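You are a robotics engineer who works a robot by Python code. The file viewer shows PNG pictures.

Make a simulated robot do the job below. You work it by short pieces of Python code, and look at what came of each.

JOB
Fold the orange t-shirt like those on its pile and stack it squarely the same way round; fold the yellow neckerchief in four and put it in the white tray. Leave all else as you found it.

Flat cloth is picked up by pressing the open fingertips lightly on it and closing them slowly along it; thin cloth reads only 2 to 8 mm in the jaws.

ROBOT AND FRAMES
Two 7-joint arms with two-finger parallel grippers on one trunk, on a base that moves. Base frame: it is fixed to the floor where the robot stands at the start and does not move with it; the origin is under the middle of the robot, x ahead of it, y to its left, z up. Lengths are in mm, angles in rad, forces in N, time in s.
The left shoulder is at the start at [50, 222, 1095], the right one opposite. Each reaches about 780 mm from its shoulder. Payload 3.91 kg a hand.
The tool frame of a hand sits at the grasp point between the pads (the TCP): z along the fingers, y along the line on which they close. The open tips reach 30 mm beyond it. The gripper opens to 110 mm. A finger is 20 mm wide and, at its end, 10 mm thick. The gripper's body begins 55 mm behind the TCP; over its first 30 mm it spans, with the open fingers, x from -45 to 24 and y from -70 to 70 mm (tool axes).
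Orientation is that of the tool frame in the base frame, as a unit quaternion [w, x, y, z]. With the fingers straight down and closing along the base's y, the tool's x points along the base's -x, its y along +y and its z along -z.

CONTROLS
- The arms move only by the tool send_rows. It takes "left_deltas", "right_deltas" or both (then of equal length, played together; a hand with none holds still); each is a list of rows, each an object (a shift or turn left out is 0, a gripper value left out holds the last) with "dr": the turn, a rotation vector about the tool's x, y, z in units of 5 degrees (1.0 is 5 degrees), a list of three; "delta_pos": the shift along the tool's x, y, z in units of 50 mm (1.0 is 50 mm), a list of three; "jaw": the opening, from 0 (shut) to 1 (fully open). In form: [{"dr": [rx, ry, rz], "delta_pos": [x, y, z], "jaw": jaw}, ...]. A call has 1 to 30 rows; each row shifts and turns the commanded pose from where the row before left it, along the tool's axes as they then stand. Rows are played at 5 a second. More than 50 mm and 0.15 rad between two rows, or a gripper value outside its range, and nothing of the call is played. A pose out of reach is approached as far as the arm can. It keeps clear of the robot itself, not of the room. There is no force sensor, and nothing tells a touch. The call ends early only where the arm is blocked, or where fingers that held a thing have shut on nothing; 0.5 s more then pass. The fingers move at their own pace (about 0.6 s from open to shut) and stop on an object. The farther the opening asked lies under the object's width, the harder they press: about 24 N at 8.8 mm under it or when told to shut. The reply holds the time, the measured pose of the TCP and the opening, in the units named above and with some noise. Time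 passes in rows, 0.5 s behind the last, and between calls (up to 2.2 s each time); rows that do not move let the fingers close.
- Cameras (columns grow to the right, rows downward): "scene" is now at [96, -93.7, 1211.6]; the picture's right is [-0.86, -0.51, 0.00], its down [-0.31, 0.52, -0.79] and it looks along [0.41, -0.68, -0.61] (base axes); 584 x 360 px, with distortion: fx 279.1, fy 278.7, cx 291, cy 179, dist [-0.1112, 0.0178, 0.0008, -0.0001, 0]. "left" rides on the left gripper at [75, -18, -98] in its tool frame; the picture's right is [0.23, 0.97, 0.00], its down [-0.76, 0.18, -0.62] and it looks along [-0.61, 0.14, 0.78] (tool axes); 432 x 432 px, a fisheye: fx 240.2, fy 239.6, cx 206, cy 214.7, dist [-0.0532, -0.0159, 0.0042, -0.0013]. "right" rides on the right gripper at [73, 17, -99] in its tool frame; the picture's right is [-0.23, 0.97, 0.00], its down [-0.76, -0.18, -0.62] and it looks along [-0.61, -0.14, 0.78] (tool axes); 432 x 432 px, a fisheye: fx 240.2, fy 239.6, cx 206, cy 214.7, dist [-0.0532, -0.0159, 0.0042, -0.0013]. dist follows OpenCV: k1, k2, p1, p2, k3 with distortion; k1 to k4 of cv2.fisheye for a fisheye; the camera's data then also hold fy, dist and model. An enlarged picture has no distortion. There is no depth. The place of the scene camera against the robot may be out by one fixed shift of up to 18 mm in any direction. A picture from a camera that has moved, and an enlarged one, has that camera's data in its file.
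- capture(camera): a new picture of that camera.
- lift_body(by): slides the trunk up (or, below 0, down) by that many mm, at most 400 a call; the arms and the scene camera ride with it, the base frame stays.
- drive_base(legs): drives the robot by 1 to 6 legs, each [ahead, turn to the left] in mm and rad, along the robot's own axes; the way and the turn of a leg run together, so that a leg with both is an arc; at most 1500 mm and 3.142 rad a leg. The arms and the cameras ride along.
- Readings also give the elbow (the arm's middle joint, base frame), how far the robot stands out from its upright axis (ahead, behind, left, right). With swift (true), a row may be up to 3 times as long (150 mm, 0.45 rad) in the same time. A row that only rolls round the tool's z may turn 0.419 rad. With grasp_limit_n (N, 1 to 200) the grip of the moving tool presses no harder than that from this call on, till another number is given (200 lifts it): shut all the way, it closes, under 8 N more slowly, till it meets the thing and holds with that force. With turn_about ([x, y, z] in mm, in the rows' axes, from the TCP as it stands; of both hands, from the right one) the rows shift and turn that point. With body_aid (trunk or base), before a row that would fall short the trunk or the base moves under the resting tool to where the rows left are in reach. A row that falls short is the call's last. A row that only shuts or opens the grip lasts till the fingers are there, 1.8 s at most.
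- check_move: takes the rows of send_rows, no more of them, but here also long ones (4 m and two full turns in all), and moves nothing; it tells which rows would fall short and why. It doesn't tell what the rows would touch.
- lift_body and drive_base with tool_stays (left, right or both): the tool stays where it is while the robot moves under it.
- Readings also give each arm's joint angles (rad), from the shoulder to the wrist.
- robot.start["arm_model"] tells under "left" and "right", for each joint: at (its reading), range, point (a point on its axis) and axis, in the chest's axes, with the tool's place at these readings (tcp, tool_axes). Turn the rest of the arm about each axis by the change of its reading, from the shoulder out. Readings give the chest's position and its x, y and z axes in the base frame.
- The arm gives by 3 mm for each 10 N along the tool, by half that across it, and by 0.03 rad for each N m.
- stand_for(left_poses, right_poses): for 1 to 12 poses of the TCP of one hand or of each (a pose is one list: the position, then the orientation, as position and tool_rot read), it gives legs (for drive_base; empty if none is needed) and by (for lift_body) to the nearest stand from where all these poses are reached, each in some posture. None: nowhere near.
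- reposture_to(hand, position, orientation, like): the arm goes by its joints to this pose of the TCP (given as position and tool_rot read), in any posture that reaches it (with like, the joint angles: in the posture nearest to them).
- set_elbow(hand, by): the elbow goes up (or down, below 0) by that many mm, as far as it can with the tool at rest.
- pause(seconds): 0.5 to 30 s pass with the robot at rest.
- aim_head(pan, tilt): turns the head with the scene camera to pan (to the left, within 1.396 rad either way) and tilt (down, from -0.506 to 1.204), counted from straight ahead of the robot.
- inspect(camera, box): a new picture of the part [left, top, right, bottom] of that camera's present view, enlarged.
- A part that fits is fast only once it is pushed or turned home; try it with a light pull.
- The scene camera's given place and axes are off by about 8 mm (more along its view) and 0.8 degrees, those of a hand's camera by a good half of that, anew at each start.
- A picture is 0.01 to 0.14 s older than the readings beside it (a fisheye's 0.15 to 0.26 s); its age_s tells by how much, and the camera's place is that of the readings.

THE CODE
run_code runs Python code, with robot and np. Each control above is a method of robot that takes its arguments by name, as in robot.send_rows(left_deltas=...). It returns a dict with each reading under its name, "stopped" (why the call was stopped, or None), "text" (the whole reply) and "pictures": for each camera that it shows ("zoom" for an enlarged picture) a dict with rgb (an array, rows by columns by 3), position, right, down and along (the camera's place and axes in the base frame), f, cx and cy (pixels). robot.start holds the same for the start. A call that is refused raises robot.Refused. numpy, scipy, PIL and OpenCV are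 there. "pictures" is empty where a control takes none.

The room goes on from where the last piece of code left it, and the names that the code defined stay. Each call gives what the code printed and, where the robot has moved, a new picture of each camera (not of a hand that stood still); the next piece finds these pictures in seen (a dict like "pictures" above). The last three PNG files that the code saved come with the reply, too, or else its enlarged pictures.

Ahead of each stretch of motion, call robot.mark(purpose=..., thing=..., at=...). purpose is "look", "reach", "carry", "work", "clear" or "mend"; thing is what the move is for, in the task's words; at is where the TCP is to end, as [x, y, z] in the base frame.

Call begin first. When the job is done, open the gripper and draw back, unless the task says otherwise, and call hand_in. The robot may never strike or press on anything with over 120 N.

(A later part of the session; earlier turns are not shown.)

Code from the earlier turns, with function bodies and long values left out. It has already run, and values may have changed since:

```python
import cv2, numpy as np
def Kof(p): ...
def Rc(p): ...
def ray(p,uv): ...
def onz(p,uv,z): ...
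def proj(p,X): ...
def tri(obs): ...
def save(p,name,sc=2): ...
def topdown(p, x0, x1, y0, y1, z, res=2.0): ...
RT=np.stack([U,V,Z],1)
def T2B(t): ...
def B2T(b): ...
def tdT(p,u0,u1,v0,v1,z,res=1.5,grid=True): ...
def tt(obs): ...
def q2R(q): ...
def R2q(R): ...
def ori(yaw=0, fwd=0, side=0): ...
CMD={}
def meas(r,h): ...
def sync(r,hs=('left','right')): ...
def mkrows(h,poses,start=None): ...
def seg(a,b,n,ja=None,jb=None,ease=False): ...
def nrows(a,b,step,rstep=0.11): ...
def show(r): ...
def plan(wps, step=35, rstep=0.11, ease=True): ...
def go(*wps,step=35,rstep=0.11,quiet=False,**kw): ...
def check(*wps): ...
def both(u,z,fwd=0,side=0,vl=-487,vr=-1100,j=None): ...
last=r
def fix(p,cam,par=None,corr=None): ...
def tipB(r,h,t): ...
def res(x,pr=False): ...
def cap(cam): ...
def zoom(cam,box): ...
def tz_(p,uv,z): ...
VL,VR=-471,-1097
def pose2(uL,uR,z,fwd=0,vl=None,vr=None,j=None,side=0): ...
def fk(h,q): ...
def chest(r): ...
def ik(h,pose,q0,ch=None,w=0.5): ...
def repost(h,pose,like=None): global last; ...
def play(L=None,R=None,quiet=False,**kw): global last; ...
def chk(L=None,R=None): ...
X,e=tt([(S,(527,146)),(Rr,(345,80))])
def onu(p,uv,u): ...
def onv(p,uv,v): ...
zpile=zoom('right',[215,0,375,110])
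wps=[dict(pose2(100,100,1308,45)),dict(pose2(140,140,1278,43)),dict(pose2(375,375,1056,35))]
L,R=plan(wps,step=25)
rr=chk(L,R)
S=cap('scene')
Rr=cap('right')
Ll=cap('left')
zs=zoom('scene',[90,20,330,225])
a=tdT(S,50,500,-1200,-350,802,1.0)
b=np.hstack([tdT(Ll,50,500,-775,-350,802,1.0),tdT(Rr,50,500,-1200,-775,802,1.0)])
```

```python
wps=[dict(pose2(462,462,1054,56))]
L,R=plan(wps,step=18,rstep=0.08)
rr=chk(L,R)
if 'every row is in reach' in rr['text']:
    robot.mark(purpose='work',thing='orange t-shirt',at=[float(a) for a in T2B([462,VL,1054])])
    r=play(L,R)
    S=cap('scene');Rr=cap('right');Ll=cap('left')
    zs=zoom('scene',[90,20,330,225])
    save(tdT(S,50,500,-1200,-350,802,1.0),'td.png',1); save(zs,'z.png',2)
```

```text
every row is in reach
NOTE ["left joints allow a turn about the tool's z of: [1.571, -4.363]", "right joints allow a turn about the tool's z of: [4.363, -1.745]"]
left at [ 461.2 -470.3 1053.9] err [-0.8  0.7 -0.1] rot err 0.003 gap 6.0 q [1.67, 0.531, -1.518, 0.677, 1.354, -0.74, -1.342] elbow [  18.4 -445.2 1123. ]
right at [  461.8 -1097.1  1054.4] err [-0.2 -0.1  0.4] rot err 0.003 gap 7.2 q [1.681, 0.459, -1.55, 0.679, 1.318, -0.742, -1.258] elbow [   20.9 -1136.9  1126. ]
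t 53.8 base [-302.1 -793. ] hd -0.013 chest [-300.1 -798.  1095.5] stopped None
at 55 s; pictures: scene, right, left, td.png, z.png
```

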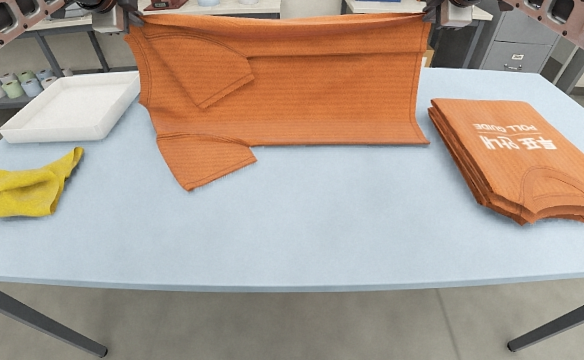

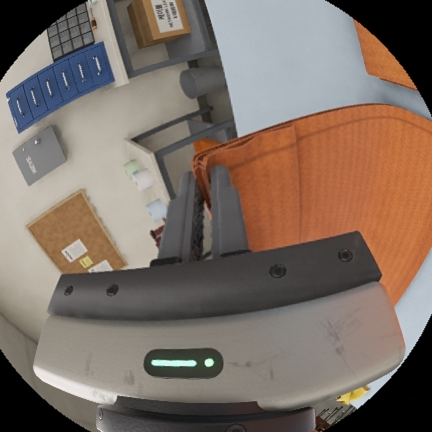

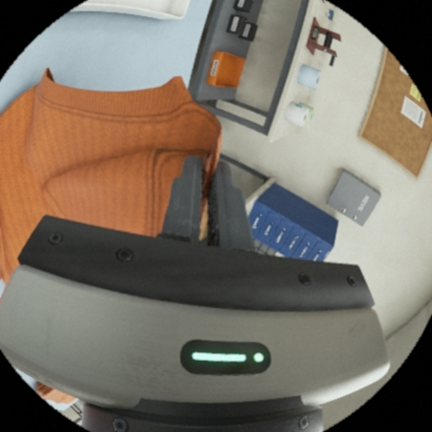

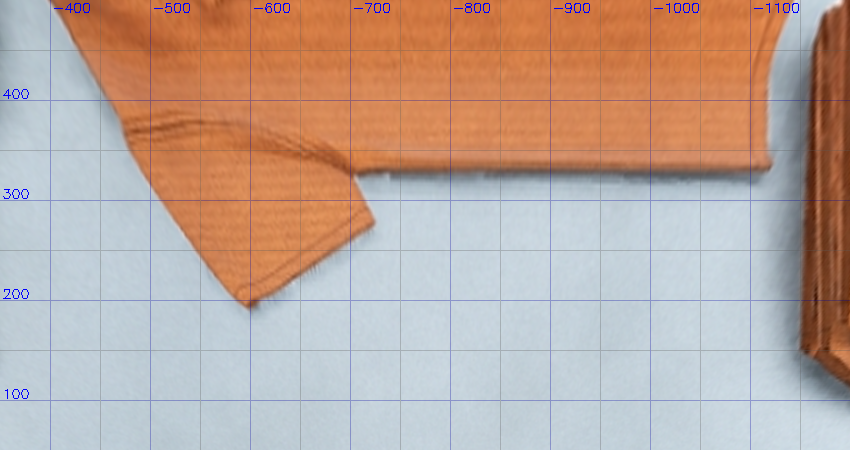

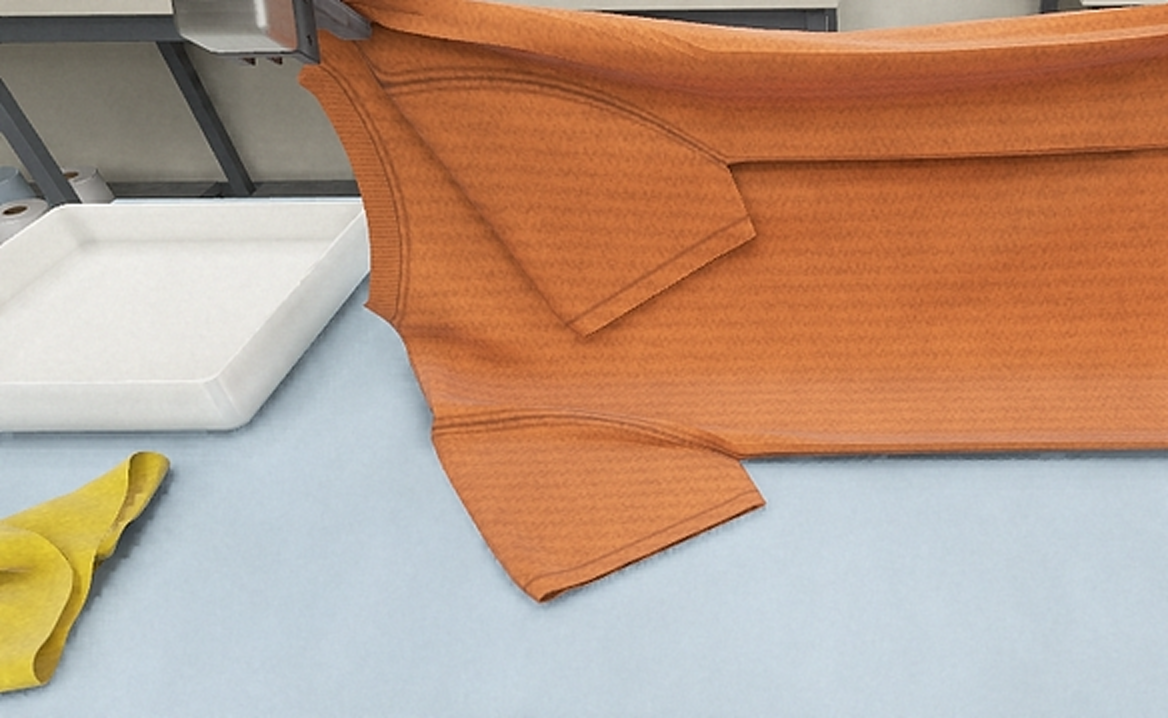

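```python
wps=[dict(pose2(378,378,1048,48)),dict(pose2(292,292,995,44)),dict(pose2(228,228,925,42)),dict(pose2(190,190,868,40),step=20),dict(pose2(174,174,846,40),step=14)]
L,R=plan(wps,step=25,rstep=0.08)
rr=chk(L,R)
if 'every row is in reach' in rr['text']:
    robot.mark(purpose='work',thing='orange t-shirt',at=[float(a) for a in T2B([165,VL,840])])
    r=play(L,R)
    S=cap('scene');Rr=cap('right');Ll=cap('left')
    save(tdT(S,50,550,-1200,-350,808,1.0),'td.png',1)
```

```text
every row is in reach
NOTE ["left joints allow a turn about the tool's z of: [2.793, -3.491]", "right joints allow a turn about the tool's z of: [3.491, -2.967]"]
left at [ 172.8 -470.9  845.7] err [-1.2  0.1 -0.3] rot err 0.006 gap 5.9 q [1.468, 1.333, -1.836, 2.072, 0.71, -0.843, -0.447] elbow [-157.8 -292.6 1082. ]
right at [  174.2 -1097.2   847. ] err [ 0.2 -0.2  1. ] rot err 0.005 gap 7.2 q [1.518, 1.225, -1.885, 2.082, 0.688, -0.904, -0.354] elbow [ -136.2 -1295.6  1083. ]
t 59.2 base [-301.9 -793.1] hd -0.013 chest [-300.  -798.1 1095.9] stopped None
at 59 s; pictures: scene, right, left, td.png
```

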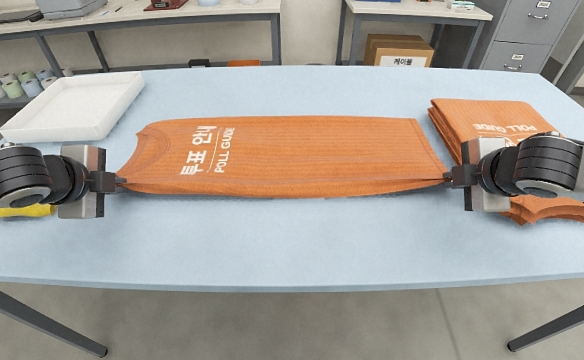

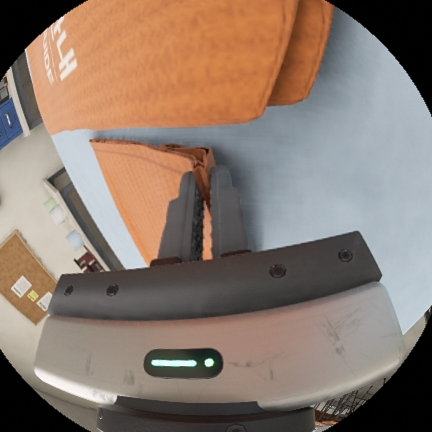

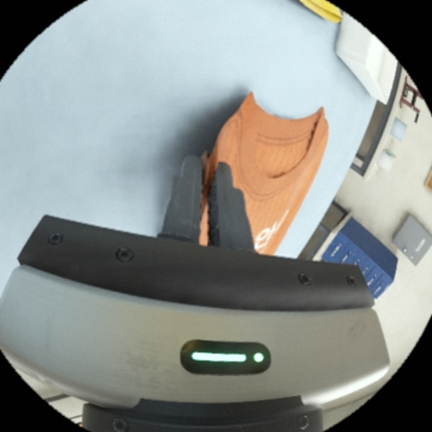

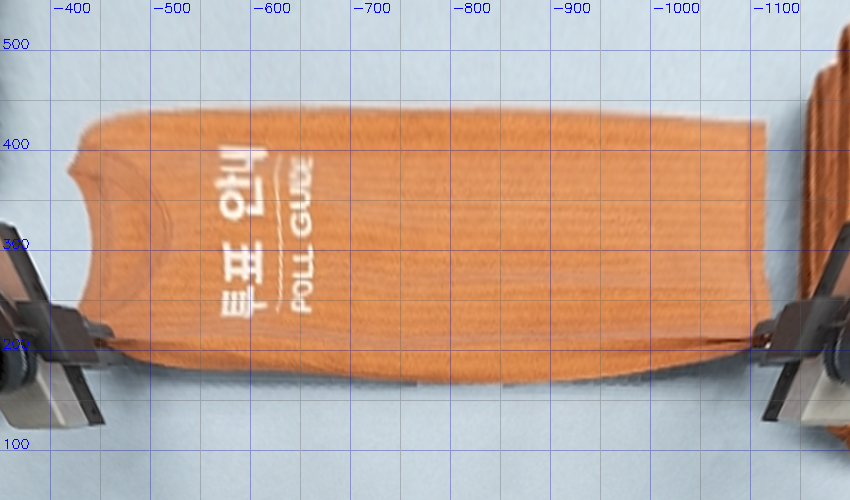

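```python
z1=zoom('scene',[380,100,490,210]); z2=zoom('right',[70,100,230,220]); z3=zoom('scene',[100,100,260,210]); z4=zoom('left',[190,70,350,260])
save(np.hstack([z1['rgb'],z3['rgb']]),'a.png',1); save(np.hstack([z2['rgb'],z4['rgb']]),'b.png',1)
print(z1['rgb'].shape,z2['rgb'].shape)
```

```text
(359, 584, 3) (432, 432, 3)
at 59 s; pictures: a.png, b.png
```

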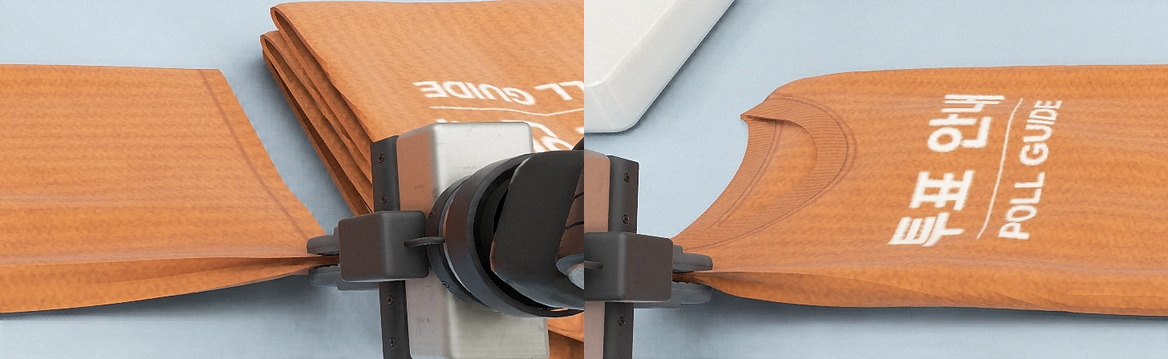

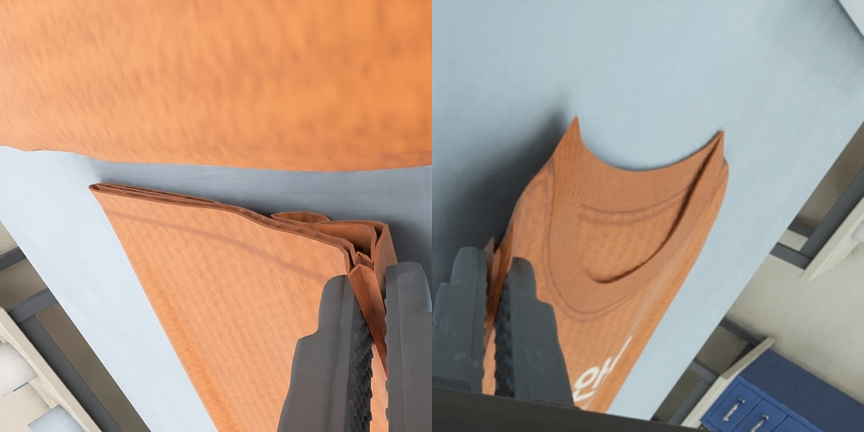

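```python
print('far hem corner',tt([(z1,(218,70)),(z2,(90,186))]))
print('far collar tip',tt([(z3,(157,116)),(z4,(291,130))]))
print(onv(z2,[(90,186),(180,197),(272,217),(330,220),(385,225),(350,245)],-1116))
print('near collar tip',onv(z4,[(145,115)],-413))
print('far edge',tz_(z3,[(230,78),(300,70),(450,66),(580,65)],815))
```

```text
far hem corner (array([  423.5, -1113.9,   806.2]), [1.9, 1.9])
far collar tip (array([ 387.1, -411.8,  800.1]), [0.2, 0.2])
[[  407.  -1116.    809.8]
 [  310.  -1116.    811.2]
 [  239.9 -1116.    817.8]
 [  214.6 -1116.    815.3]
 [  193.2 -1116.    814.4]
 [  195.5 -1116.    826.9]]
near collar tip [[ 200.4 -413.   832.2]]
far edge [[ 416.3 -464.4  815. ]
 [ 426.4 -517.2  815. ]
 [ 429.2 -637.1  815. ]
 [ 428.  -741.8  815. ]]
at 59 s; pictures: none, as the robot has not moved
```

```python
r=go(dict(pose2(146,146,846,40),n=4))
S=cap('scene')
save(tdT(S,50,550,-1200,-350,808,1.0),'td.png',1)
z1=zoom('scene',[380,100,490,210]); z2=zoom('right',[70,100,230,220]); z3=zoom('scene',[100,100,260,210]); z4=zoom('left',[190,70,350,260])
save(np.hstack([z1['rgb'],z3['rgb']]),'a.png',1); save(np.hstack([z2['rgb'],z4['rgb']]),'b.png',1)
```

```text
NOTE ["left joints allow a turn about the tool's z of: [2.618, -3.491]", "right joints allow a turn about the tool's z of: [3.491, -2.967]"]
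left at [ 145.2 -470.4  845.1] err [-0.8  0.6 -0.9] rot err 0.003 gap 5.9 q [1.443, 1.408, -1.836, 2.169, 0.658, -0.86, -0.417] elbow [-179.3 -286.8 1082. ]
right at [  145.9 -1097.4   846.1] err [-0.1 -0.4  0.1] rot err 0.005 gap 7.2 q [1.496, 1.299, -1.885, 2.185, 0.635, -0.93, -0.323] elbow [ -156.8 -1303.4  1082. ]
t 60.7 base [-302. -793.] hd -0.013 chest [-299.8 -798.  1095.8] stopped None
at 61 s; pictures: scene, right, left, td.png, a.png, b.png
```

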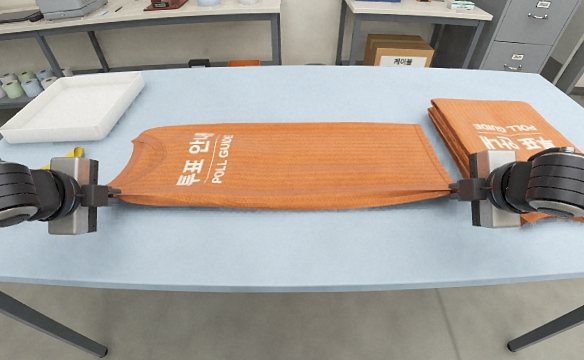

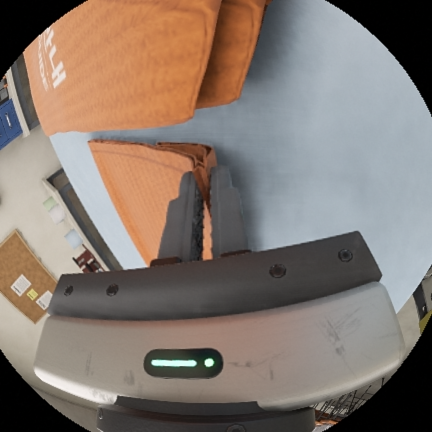

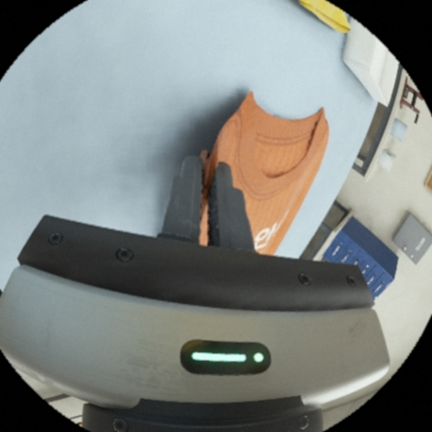

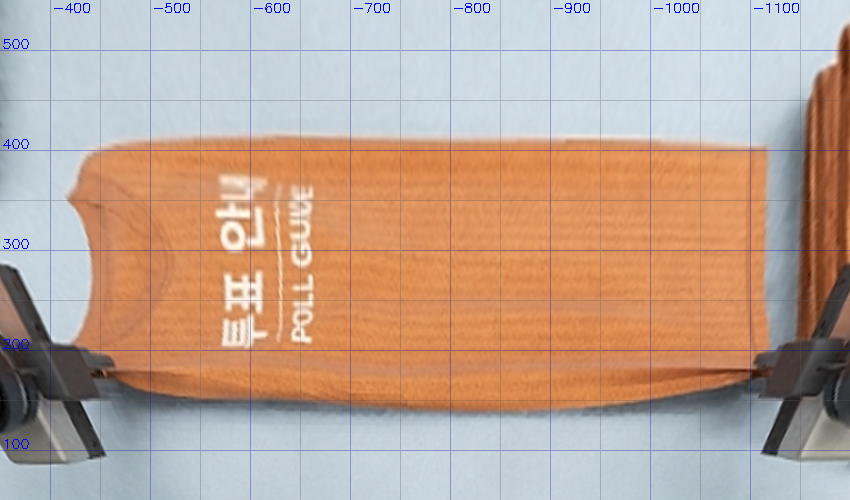

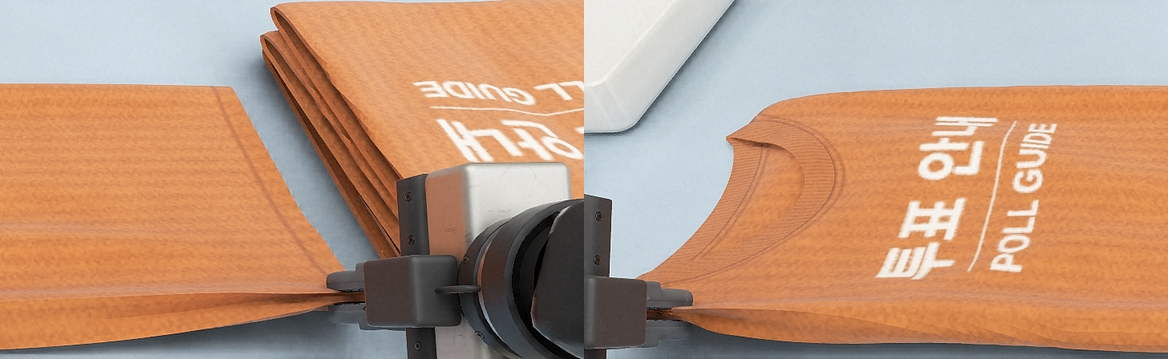

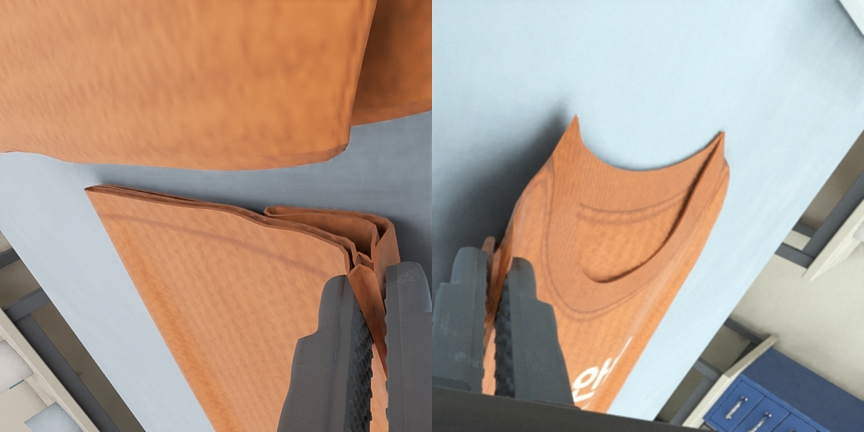

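```python
robot.mark(purpose='clear',thing='orange t-shirt',at=[float(a) for a in T2B([85,VL,960])])
r=go(dict(pose2(145,145,849,40,j=0.26),n=2),dict(pose2(115,115,875,40,j=0.32),n=3),dict(pose2(85,85,965,25,j=0.6),n=4))
S=cap('scene')
save(tdT(S,50,550,-1200,-350,808,1.0),'td.png',1)
```

```text
NOTE ["left joints allow a turn about the tool's z of: [2.094, -3.665]", "right joints allow a turn about the tool's z of: [3.665, -2.269]"]
left at [  83.8 -470.5  964.7] err [-1.2  0.5 -0.3] rot err 0.003 gap 65.9 q [1.698, 1.522, -1.534, 2.3, 1.372, -1.379, -0.763] elbow [-211.5 -280.8 1101. ]
right at [   84.6 -1097.3   965.6] err [-0.4 -0.3  0.6] rot err 0.005 gap 66.1 q [1.784, 1.407, -1.625, 2.32, 1.358, -1.391, -0.644] elbow [ -187.7 -1311.9  1109. ]
t 63.4 base [-302. -793.] hd -0.013 chest [-300.  -798.1 1095.8] stopped None
at 63 s; pictures: scene, right, left, td.png
```

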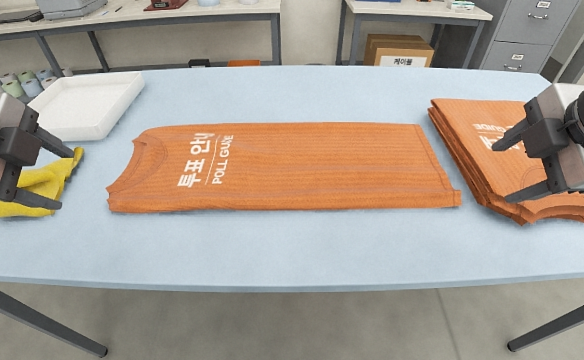

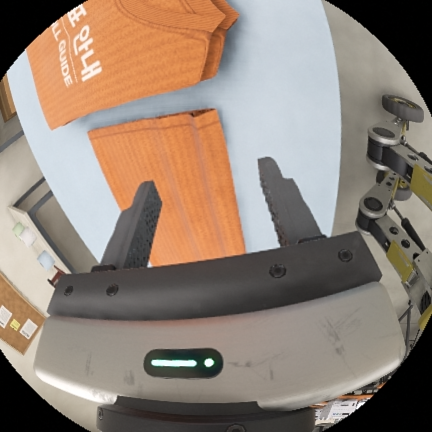

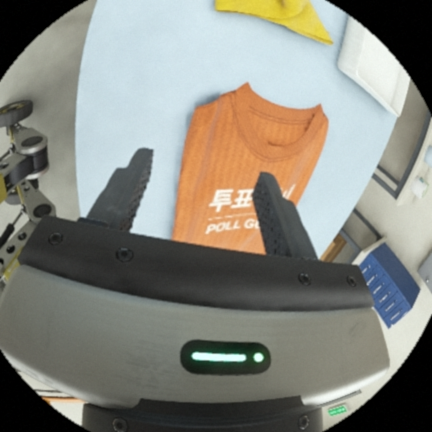

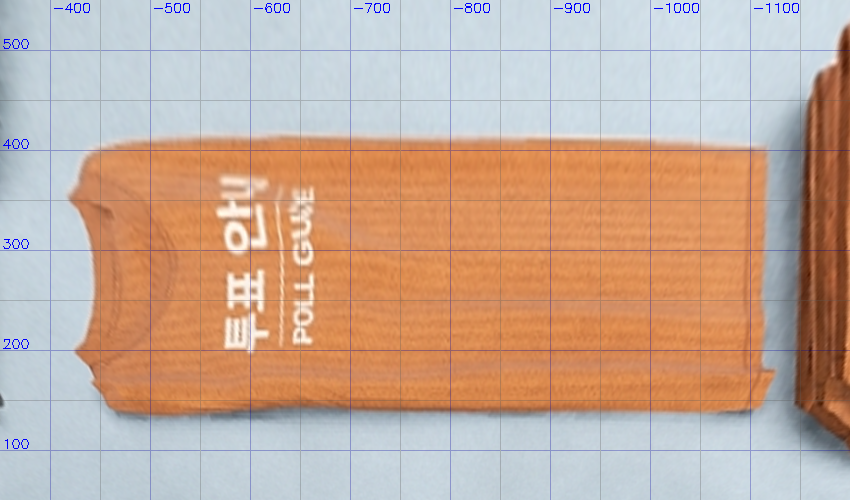

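```python
Rr=cap('right');Ll=cap('left')
z1=zoom('scene',[400,150,490,225]); z2=zoom('right',[130,80,250,200]); z3=zoom('scene',[95,110,260,225]); z4=zoom('left',[160,60,340,240])
save(np.hstack([z1['rgb'],z3['rgb']]),'a.png',1); save(np.hstack([z2['rgb'],z4['rgb']]),'b.png',1)
z5=zoom('right',[300,80,432,400]); z6=zoom('left',[0,90,130,380])
save(np.hstack([z5['rgb'],z6['rgb']]),'c.png',1.5)
```

```text
at 63 s; pictures: a.png, b.png, c.png
```

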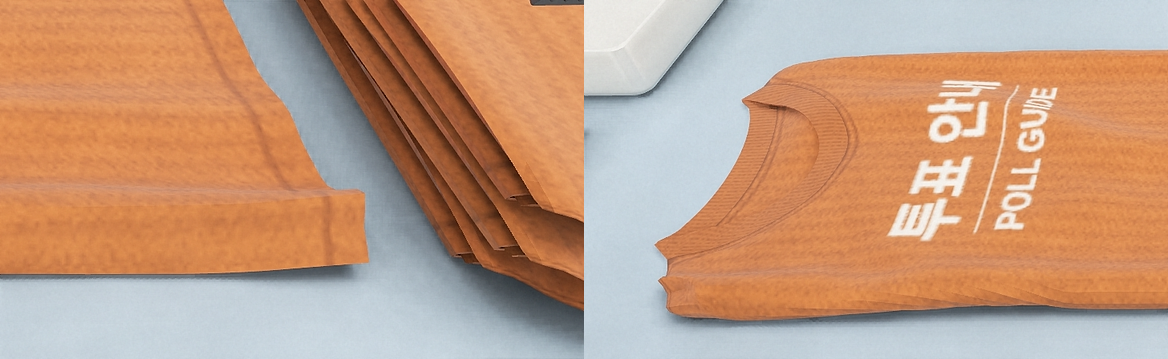

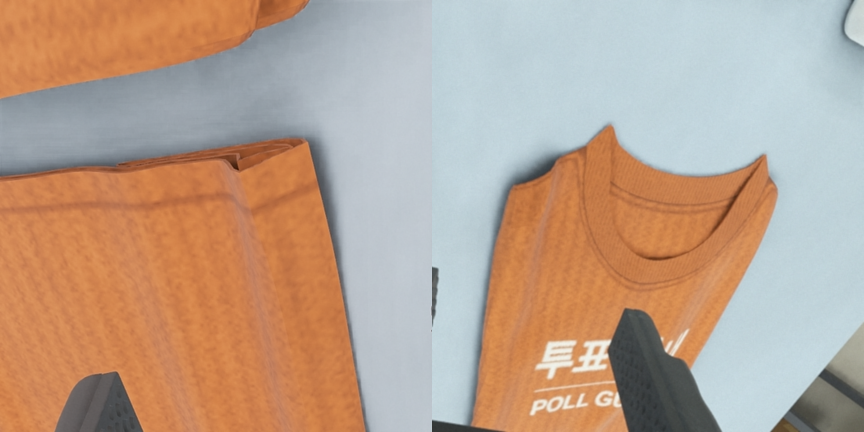

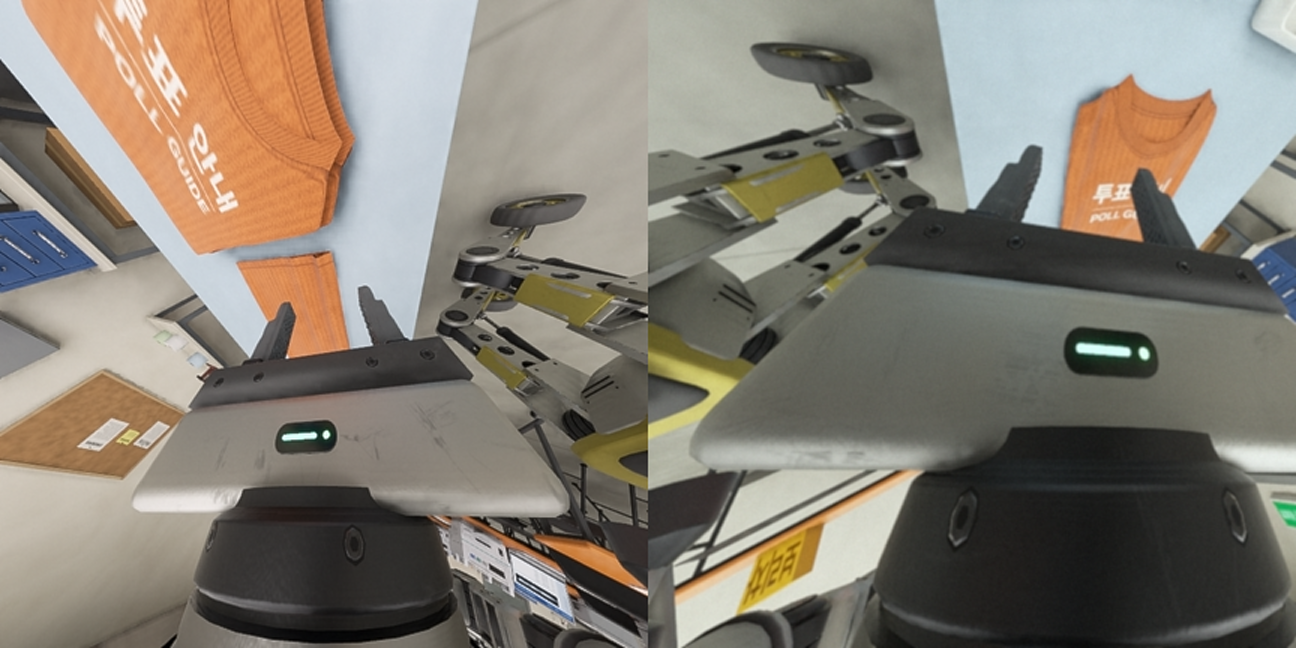

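```python
z5=zoom('right',[410,170,432,380]); z6=zoom('left',[0,150,22,360])
save(np.hstack([z5['rgb'],z6['rgb']]),'c.png',1.5)
print(B2T(z5['position']),B2T(z6['position']))
```

```text
[   27.7 -1172.4  1047.8] [  27.4 -401.9 1049.8]
at 63 s; pictures: c.png
```

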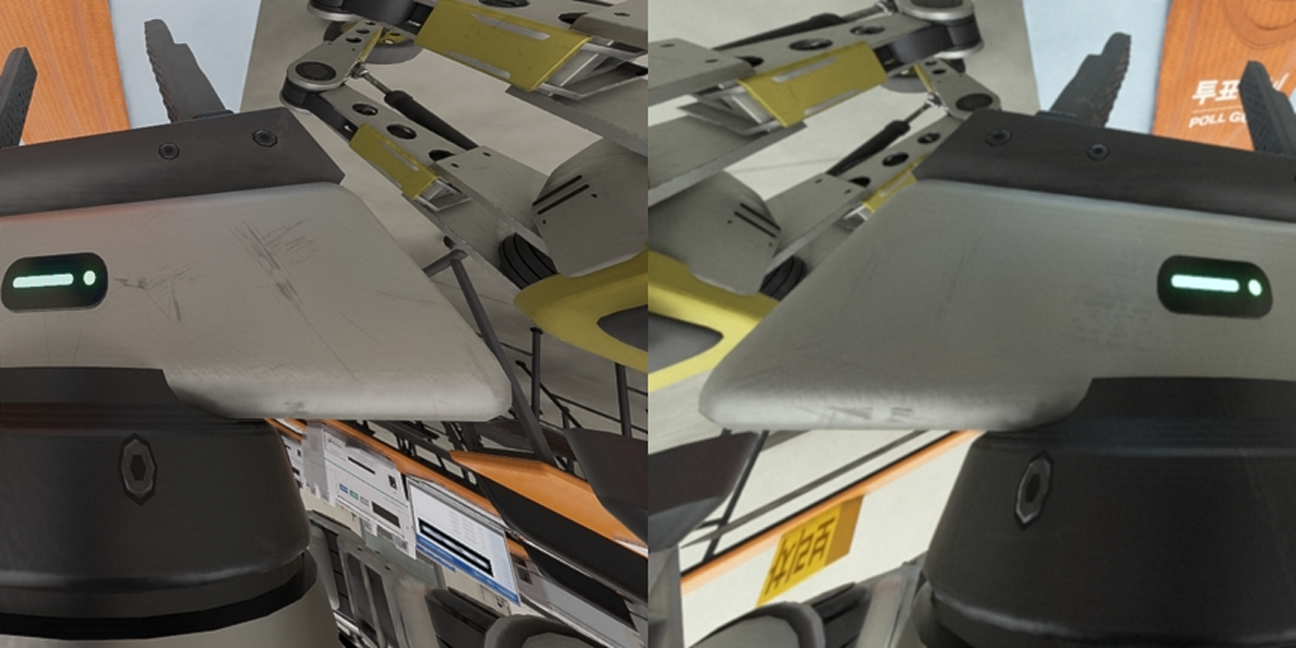

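```python
b0=np.array([-301,-796,0])
def A(x,y): return (x/1.5,y/1.5)
def B(x,y): return ((x-648)/1.5,y/1.5)
X,e=tt([(z5,A(562,195)),(z6,B(752,215))]); print('vent',X-b0,e)
# silhouettes cut with the robot's mid plane / leg planes
print('pelvis sil R',onv(z5,[A(532,205),A(560,275),A(580,150),A(515,300),A(540,340),A(590,480)],-796)-b0)
print('right thigh',onv(z5,[A(535,93),A(600,115),A(640,150),A(420,45)],-796-125)-b0)
print('left thigh',onv(z6,[B(770,128),B(700,150),B(655,175),B(885,90)],-796+125)-b0)
print('left thigh from right',onv(z5,[A(410,200),A(440,215),A(500,262),A(285,95)],-796+125)-b0)
X,e=tt([(z5,A(410,200)),(z6,B(775,128))]); print('left plate',X-b0,e)
X,e=tt([(z5,A(487,155)),(z6,B(680,50))]); print('left thigh bolt',X-b0,e)
```

```text
vent [ -3.7   2.1 727.7] [2.5, 2.5]
pelvis sil R [[ 24.3   0.  752. ]
 [ 39.2   0.  825.2]
 [-47.8   0.  659.2]
 [ 78.4   0.  860.7]
 [ 76.7   0.  888.1]
 [ 90.1   0.  966.1]]
right thigh [[  69.6 -125.   719.5]
 [  47.  -125.   743.5]
 [  47.9 -125.   780.4]
 [ 120.4 -125.   639.4]]
left thigh [[ 65.4 125.  718.3]
 [ 36.2 125.  741.7]
 [ 27.7 125.  767.5]
 [132.  125.  659.7]]
left thigh from right [[ 51.9 125.  688.3]
 [ 25.4 125.  703.6]
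 [-10.4 125.  754.4]
 [196.  125.  467.5]]
left plate [ 57.4 111.  700.1] [2.8, 2.8]
left thigh bolt [-66.7 128.  563.6] [4.0, 4.0]
at 63 s; pictures: none, as the robot has not moved
```

```python
def drive(legs,**kw):
    global last
    r=robot.drive_base(legs=[[float(a),float(b)] for a,b in legs],**kw); last=r; sync(r); show(r)
    extra=[l for l in r['text'].split('\n') if not l.startswith(('t:','left_','right_','trunk travel','robot x','stands out','chest ','head pan'))]
    if extra: print('NOTE',extra)
    return r
robot.mark(purpose='reach',thing='orange t-shirt',at=[float(a) for a in T2B([375,-778,833])])
r=drive([[88,-0.42]])
VM=-778
wps=[dict(left=([375,VM,930],ori(-180),0.68),right=([171,VM,930],ori(0),0.68))]
L,R=plan(wps,step=40,rstep=0.12)
def ext(P,pose,n): return P+seg((P[-1][0],P[-1][1]),pose,n)
L2_=ext(ext(L,([375,VM,832],ori(-180)),3),([375,VM,1060],ori(-180)),5); R2__=ext(ext(R,([171,VM,832],ori(0)),3),([171,VM,1060],ori(0)),5)
rr=chk(L2_,R2__); print(len(L))
```

```text
left at [ 269.  -674.7  964.5] err [0. 0. 0.] rot err 0.000 gap 65.9 q [1.695, 1.524, -1.532, 2.302, 1.37, -1.377, -0.763] elbow [  77.3 -380.2 1101. ]
right at [   13.7 -1247.6   965.9] err [0. 0. 0.] rot err 0.000 gap 66.1 q [1.782, 1.407, -1.623, 2.32, 1.358, -1.391, -0.646] elbow [ -322.4 -1331.7  1109. ]
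t 65.3 base [-217.3 -814.3] hd -0.430 chest [-215.2 -816.8 1095.8] stopped None
every row is in reach
13
at 65 s; pictures: scene, right, left
```

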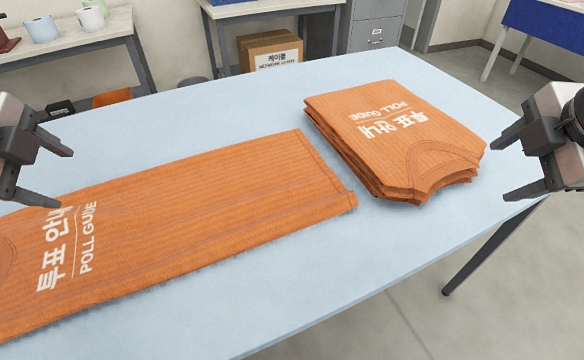

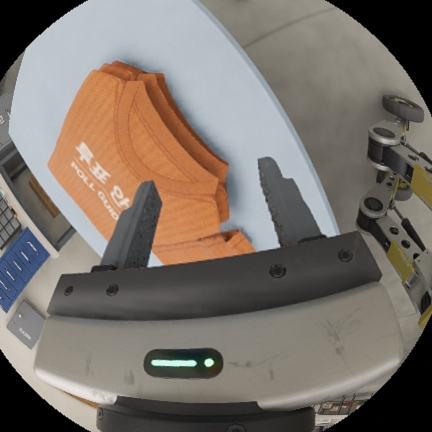

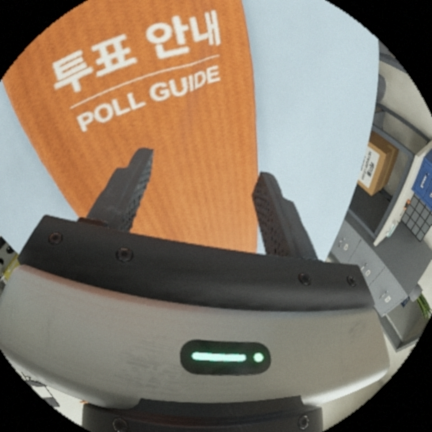

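```python
zpile2=zoom('scene',[295,68,495,215]); Rp=cap('right')
save(np.hstack([tdT(zpile2,30,520,-1500,-1080,850,0.8),tdT(Rp,30,520,-1500,-1080,850,0.8)]),'td.png',1)
robot.mark(purpose='reach',thing='orange t-shirt',at=[float(a) for a in T2B([375,VM,833])])
r=play(L,R)
r=robot.aim_head(pan=0.42,tilt=0.85); last=r
```

```text
NOTE ["left joints allow a turn about the tool's z of: [0.873, -5.061]", "right joints allow a turn about the tool's z of: [1.92, -4.014]"]
left at [ 375. -778.  930.] err [-0. -0.  0.] rot err 0.003 gap 74.9 q [1.642, 0.81, -1.6, 1.396, 1.614, -1.602, -2.122] elbow [ 206.5 -544.1 1110. ]
right at [ 170.6 -778.   929.8] err [-0.4  0.  -0.2] rot err 0.004 gap 73.2 q [1.634, -0.386, -1.548, 1.194, 1.628, -1.593, 1.148] elbow [   35.3 -1033.1  1113. ]
t 68.6 base [-216.9 -814.4] hd -0.430 chest [-214.9 -816.9 1095.4] stopped None
at 70 s; pictures: scene, right, left, td.png
```

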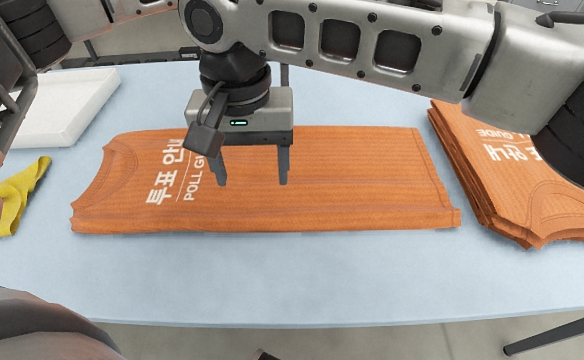

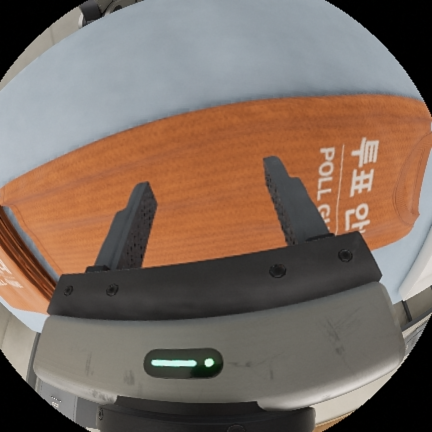

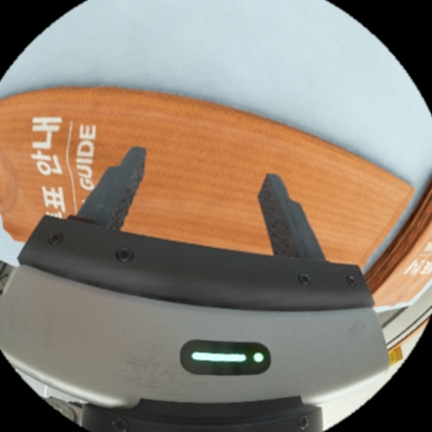

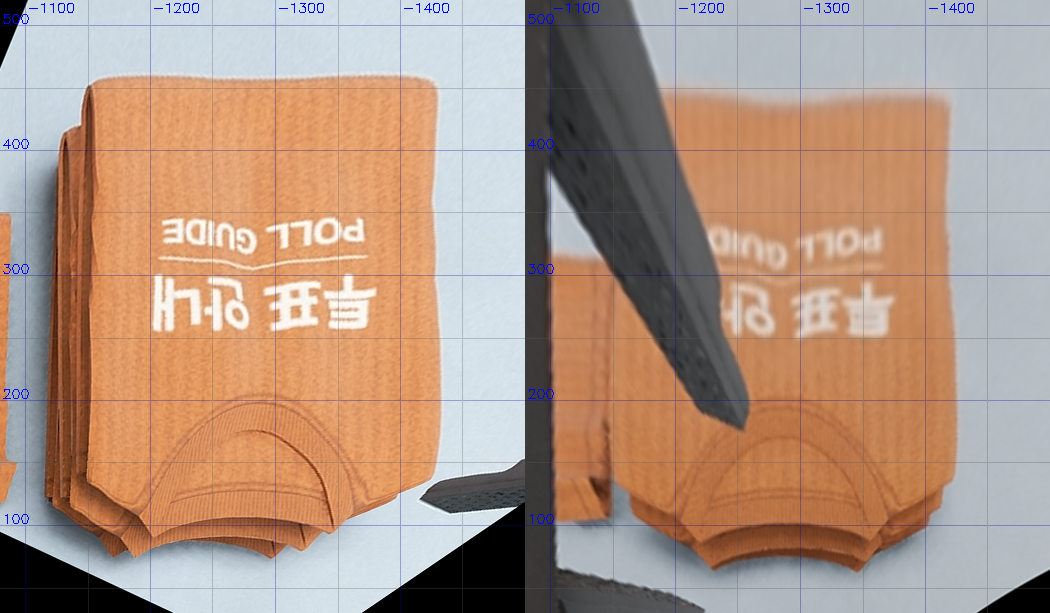

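```python
S=cap('scene');Rr=cap('right');Ll=cap('left')
save(np.vstack([tdT(Ll,250,480,-1200,-350,807,1.0),tdT(Rr,80,310,-1200,-350,807,1.0),tdT(S,80,480,-1200,-350,807,1.0)]),'td.png',1)
print(CMD['left'][0],CMD['right'][0])
L,R=plan([dict(left=([375,VM,832],ori(-180)),right=([171,VM,832],ori(0))),dict(left=([375,VM,1060],ori(-180)),right=([171,VM,1060],ori(0)))],step=20)
rr=chk(L,R)
```

```text
[ 375. -778.  930.] [ 171. -778.  930.]
every row is in reach
at 70 s; pictures: scene, td.png
```

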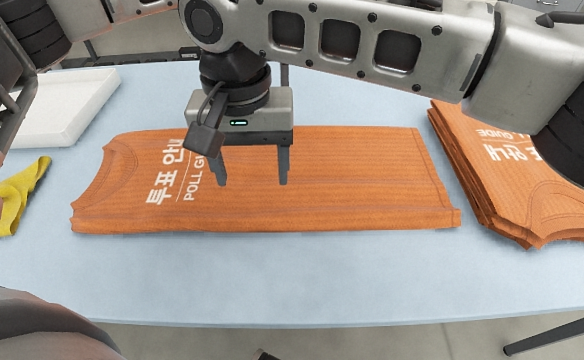

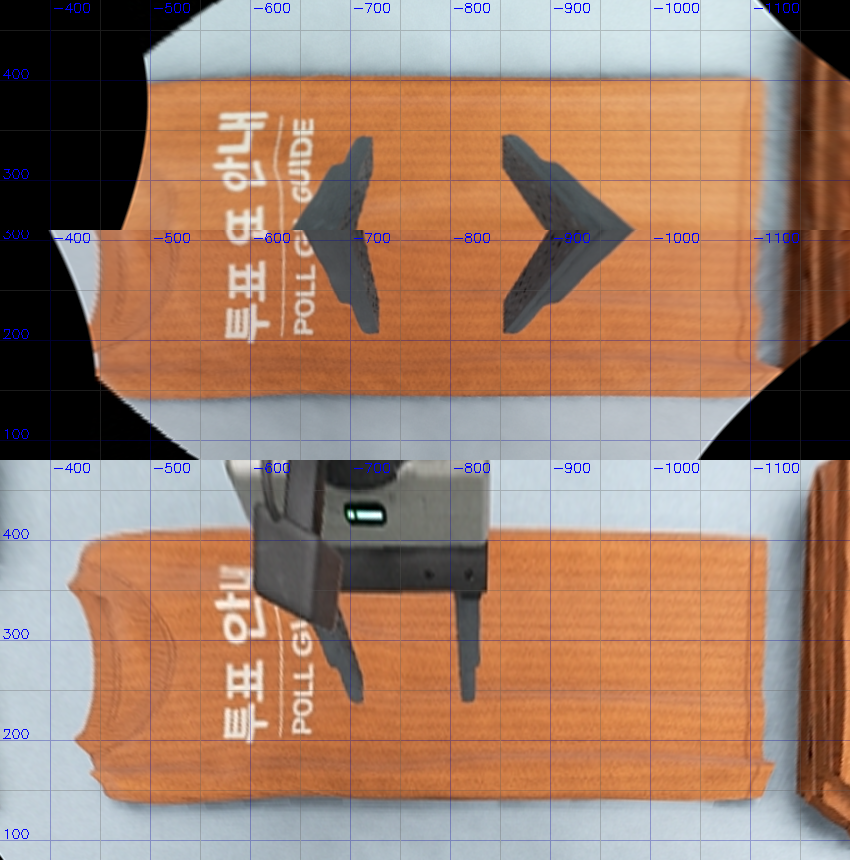

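```python
VM=-780
def mid(z,j=None):
    d=dict(left=([373,VM,z],ori(-180)),right=([175,VM,z],ori(0)))
    if j is not None: d={h:v+(j,) for h,v in d.items()}
    return d
r=go(dict(mid(852,0.68),n=3),dict(mid(833),n=3))
```

```text
NOTE ["left joints allow a turn about the tool's z of: [0.873, -5.061]", "right joints allow a turn about the tool's z of: [1.92, -4.014]"]
left at [ 372.9 -780.9  835. ] err [-0.1 -0.9  2. ] rot err 0.007 gap 74.4 q [1.471, 0.792, -1.655, 1.377, 1.531, -1.4, -2.117] elbow [ 207.  -548.2 1073. ]
right at [ 174.9 -780.   834.6] err [-0.1 -0.   1.6] rot err 0.004 gap 73.2 q [1.445, -0.398, -1.702, 1.143, 1.501, -1.45, 1.119] elbow [   33.4 -1028.5  1061. ]
t 71.7 base [-216.9 -814.4] hd -0.430 chest [-215.4 -816.9 1096.7] stopped None
at 72 s; pictures: scene, right, left
```

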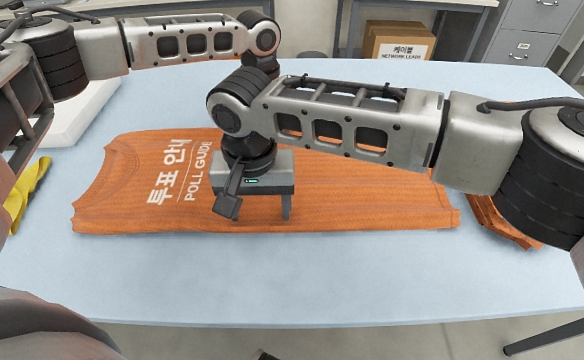

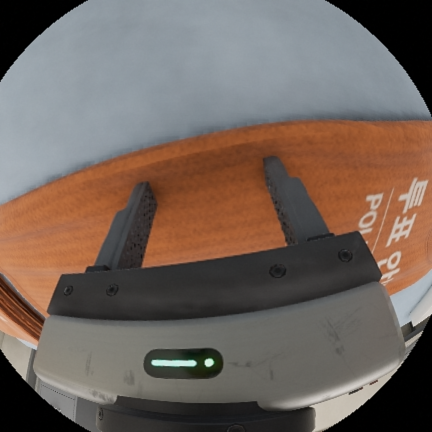

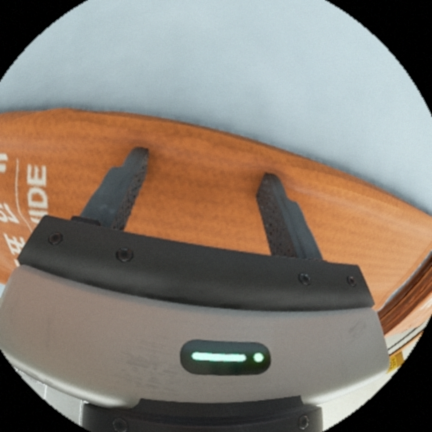

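```python
robot.mark(purpose='work',thing='orange t-shirt',at=[float(a) for a in T2B([373,VM,832])])
r=go(dict(mid(832,0.62),n=1),dict(mid(832,0.14),n=8),dict(mid(832,0.0),n=1))
a=zoom('right',[110,80,310,270]); b=zoom('left',[110,80,310,270])
save(np.hstack([a['rgb'],b['rgb']]),'z.png',1)
```

```text
NOTE ["left joints allow a turn about the tool's z of: [0.873, -5.061]", "right joints allow a turn about the tool's z of: [1.92, -4.014]"]
left at [ 372.7 -780.8  834.9] err [-0.3 -0.8  2.9] rot err 0.004 gap 8.9 q [1.471, 0.791, -1.651, 1.375, 1.532, -1.407, -2.119] elbow [ 207.3 -549.2 1071. ]
right at [ 174.7 -779.9  834.5] err [-0.3  0.1  2.5] rot err 0.006 gap 9.0 q [1.47, -0.398, -1.723, 1.15, 1.529, -1.428, 1.126] elbow [   34.7 -1029.1  1065. ]
t 80.7 base [-216.9 -814.4] hd -0.430 chest [-215.7 -817.  1095.3] stopped None
at 81 s; pictures: scene, right, left, z.png
```

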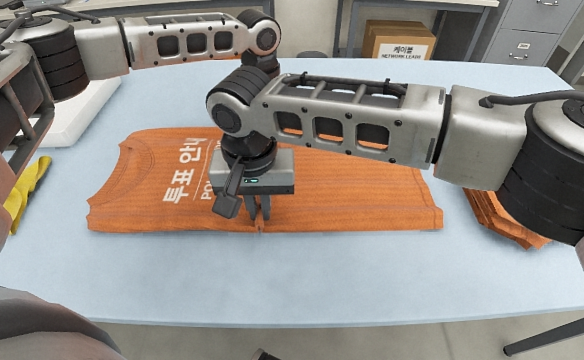

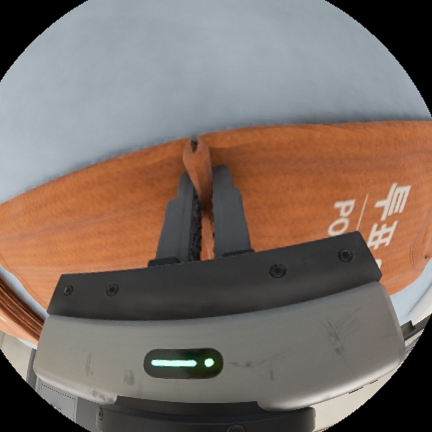

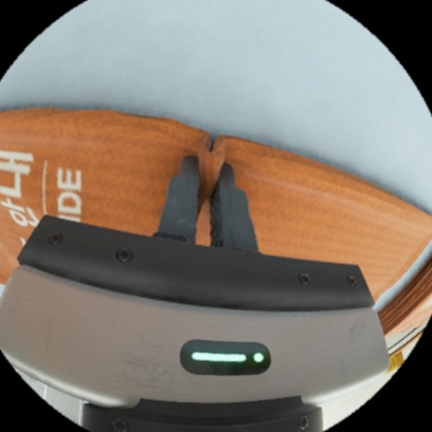

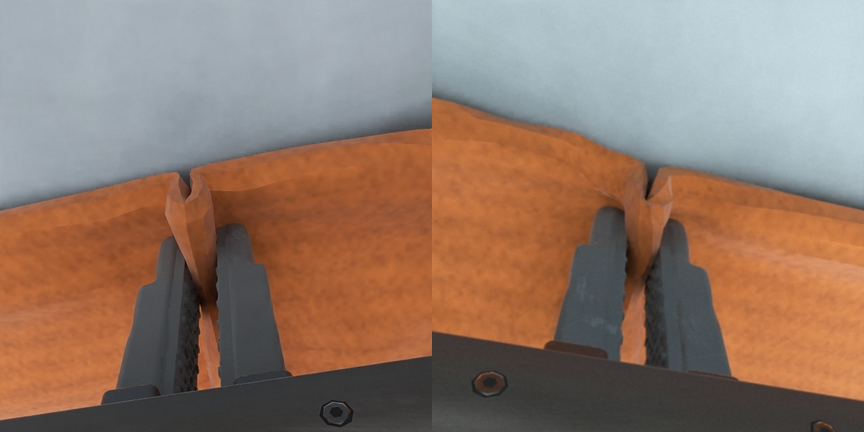

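```python
robot.mark(purpose='carry',thing='orange t-shirt',at=[float(a) for a in T2B([373,VM,1215])])
r=go(dict(mid(870),n=2),dict(mid(1070),n=8))
def lift(by,**kw):
    global last
    r=robot.lift_body(by=float(by),**kw); last=r; sync(r); show(r); return r
if not r['stopped'] and 'out of reach' not in r['text'] and min(r['left_finger_gap'],r['right_finger_gap'])>5:
    r=lift(140)
```

```text
NOTE ["right hand out of reach, approached as far as the arm can: row 10 (row 10: the arm would meet the robot's body; short by 12.0 mm and 0.0 rad)", "left joints allow a turn about the tool's z of: [0.698, -5.236]", "right joints allow a turn about the tool's z of: [0.698, -4.014]"]
STOPPED None
left at [ 373.1 -780.3 1069.9] err [ 0.1 -0.3 -0.1] rot err 0.004 gap 8.5 q [1.888, 0.719, -1.538, 1.236, 1.724, -1.876, -2.164] elbow [ 202.6 -564.9 1170. ]
right at [ 175.  -779.5 1056.5] err [  0.    0.5 -13.5] rot err 0.005 gap 8.9 q [1.976, -0.408, -1.471, 1.026, 1.92, -1.7, 1.045] elbow [   15.2 -1017.1  1202. ]
t 83.8 base [-216.9 -814.4] hd -0.430 chest [-214.9 -816.9 1095.5] stopped None
at 84 s; pictures: scene, right, left
```

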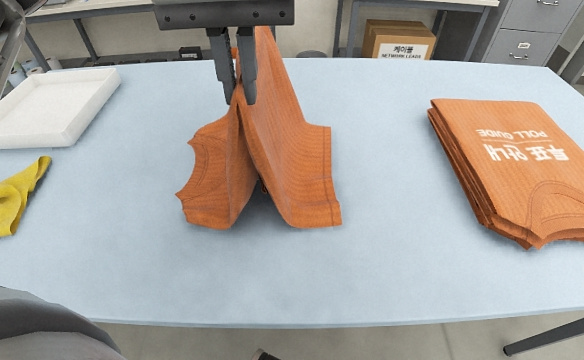

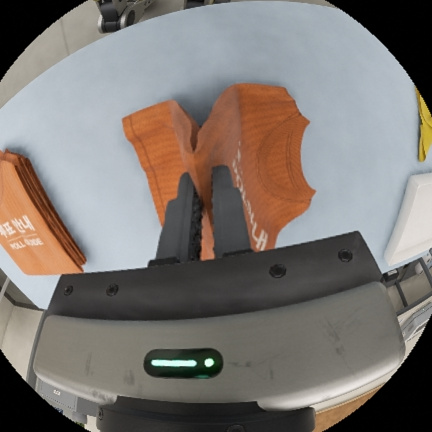

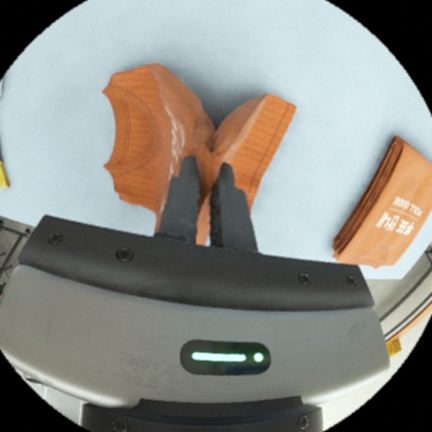

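```python
r=lift(144)
```

```text
left at [ 373.6 -779.9 1212.8] err [0. 0. 0.] rot err 0.000 gap 8.5 q [1.883, 0.721, -1.532, 1.237, 1.721, -1.878, -2.162] elbow [ 203.5 -564.5 1313. ]
right at [ 175.5 -779.6 1199.7] err [0. 0. 0.] rot err 0.000 gap 8.9 q [1.986, -0.407, -1.489, 1.028, 1.939, -1.688, 1.042] elbow [   15.3 -1017.2  1348. ]
t 86.7 base [-216.9 -814.4] hd -0.430 chest [-214.6 -816.9 1239.7] stopped None
at 87 s; pictures: scene, right, left
```

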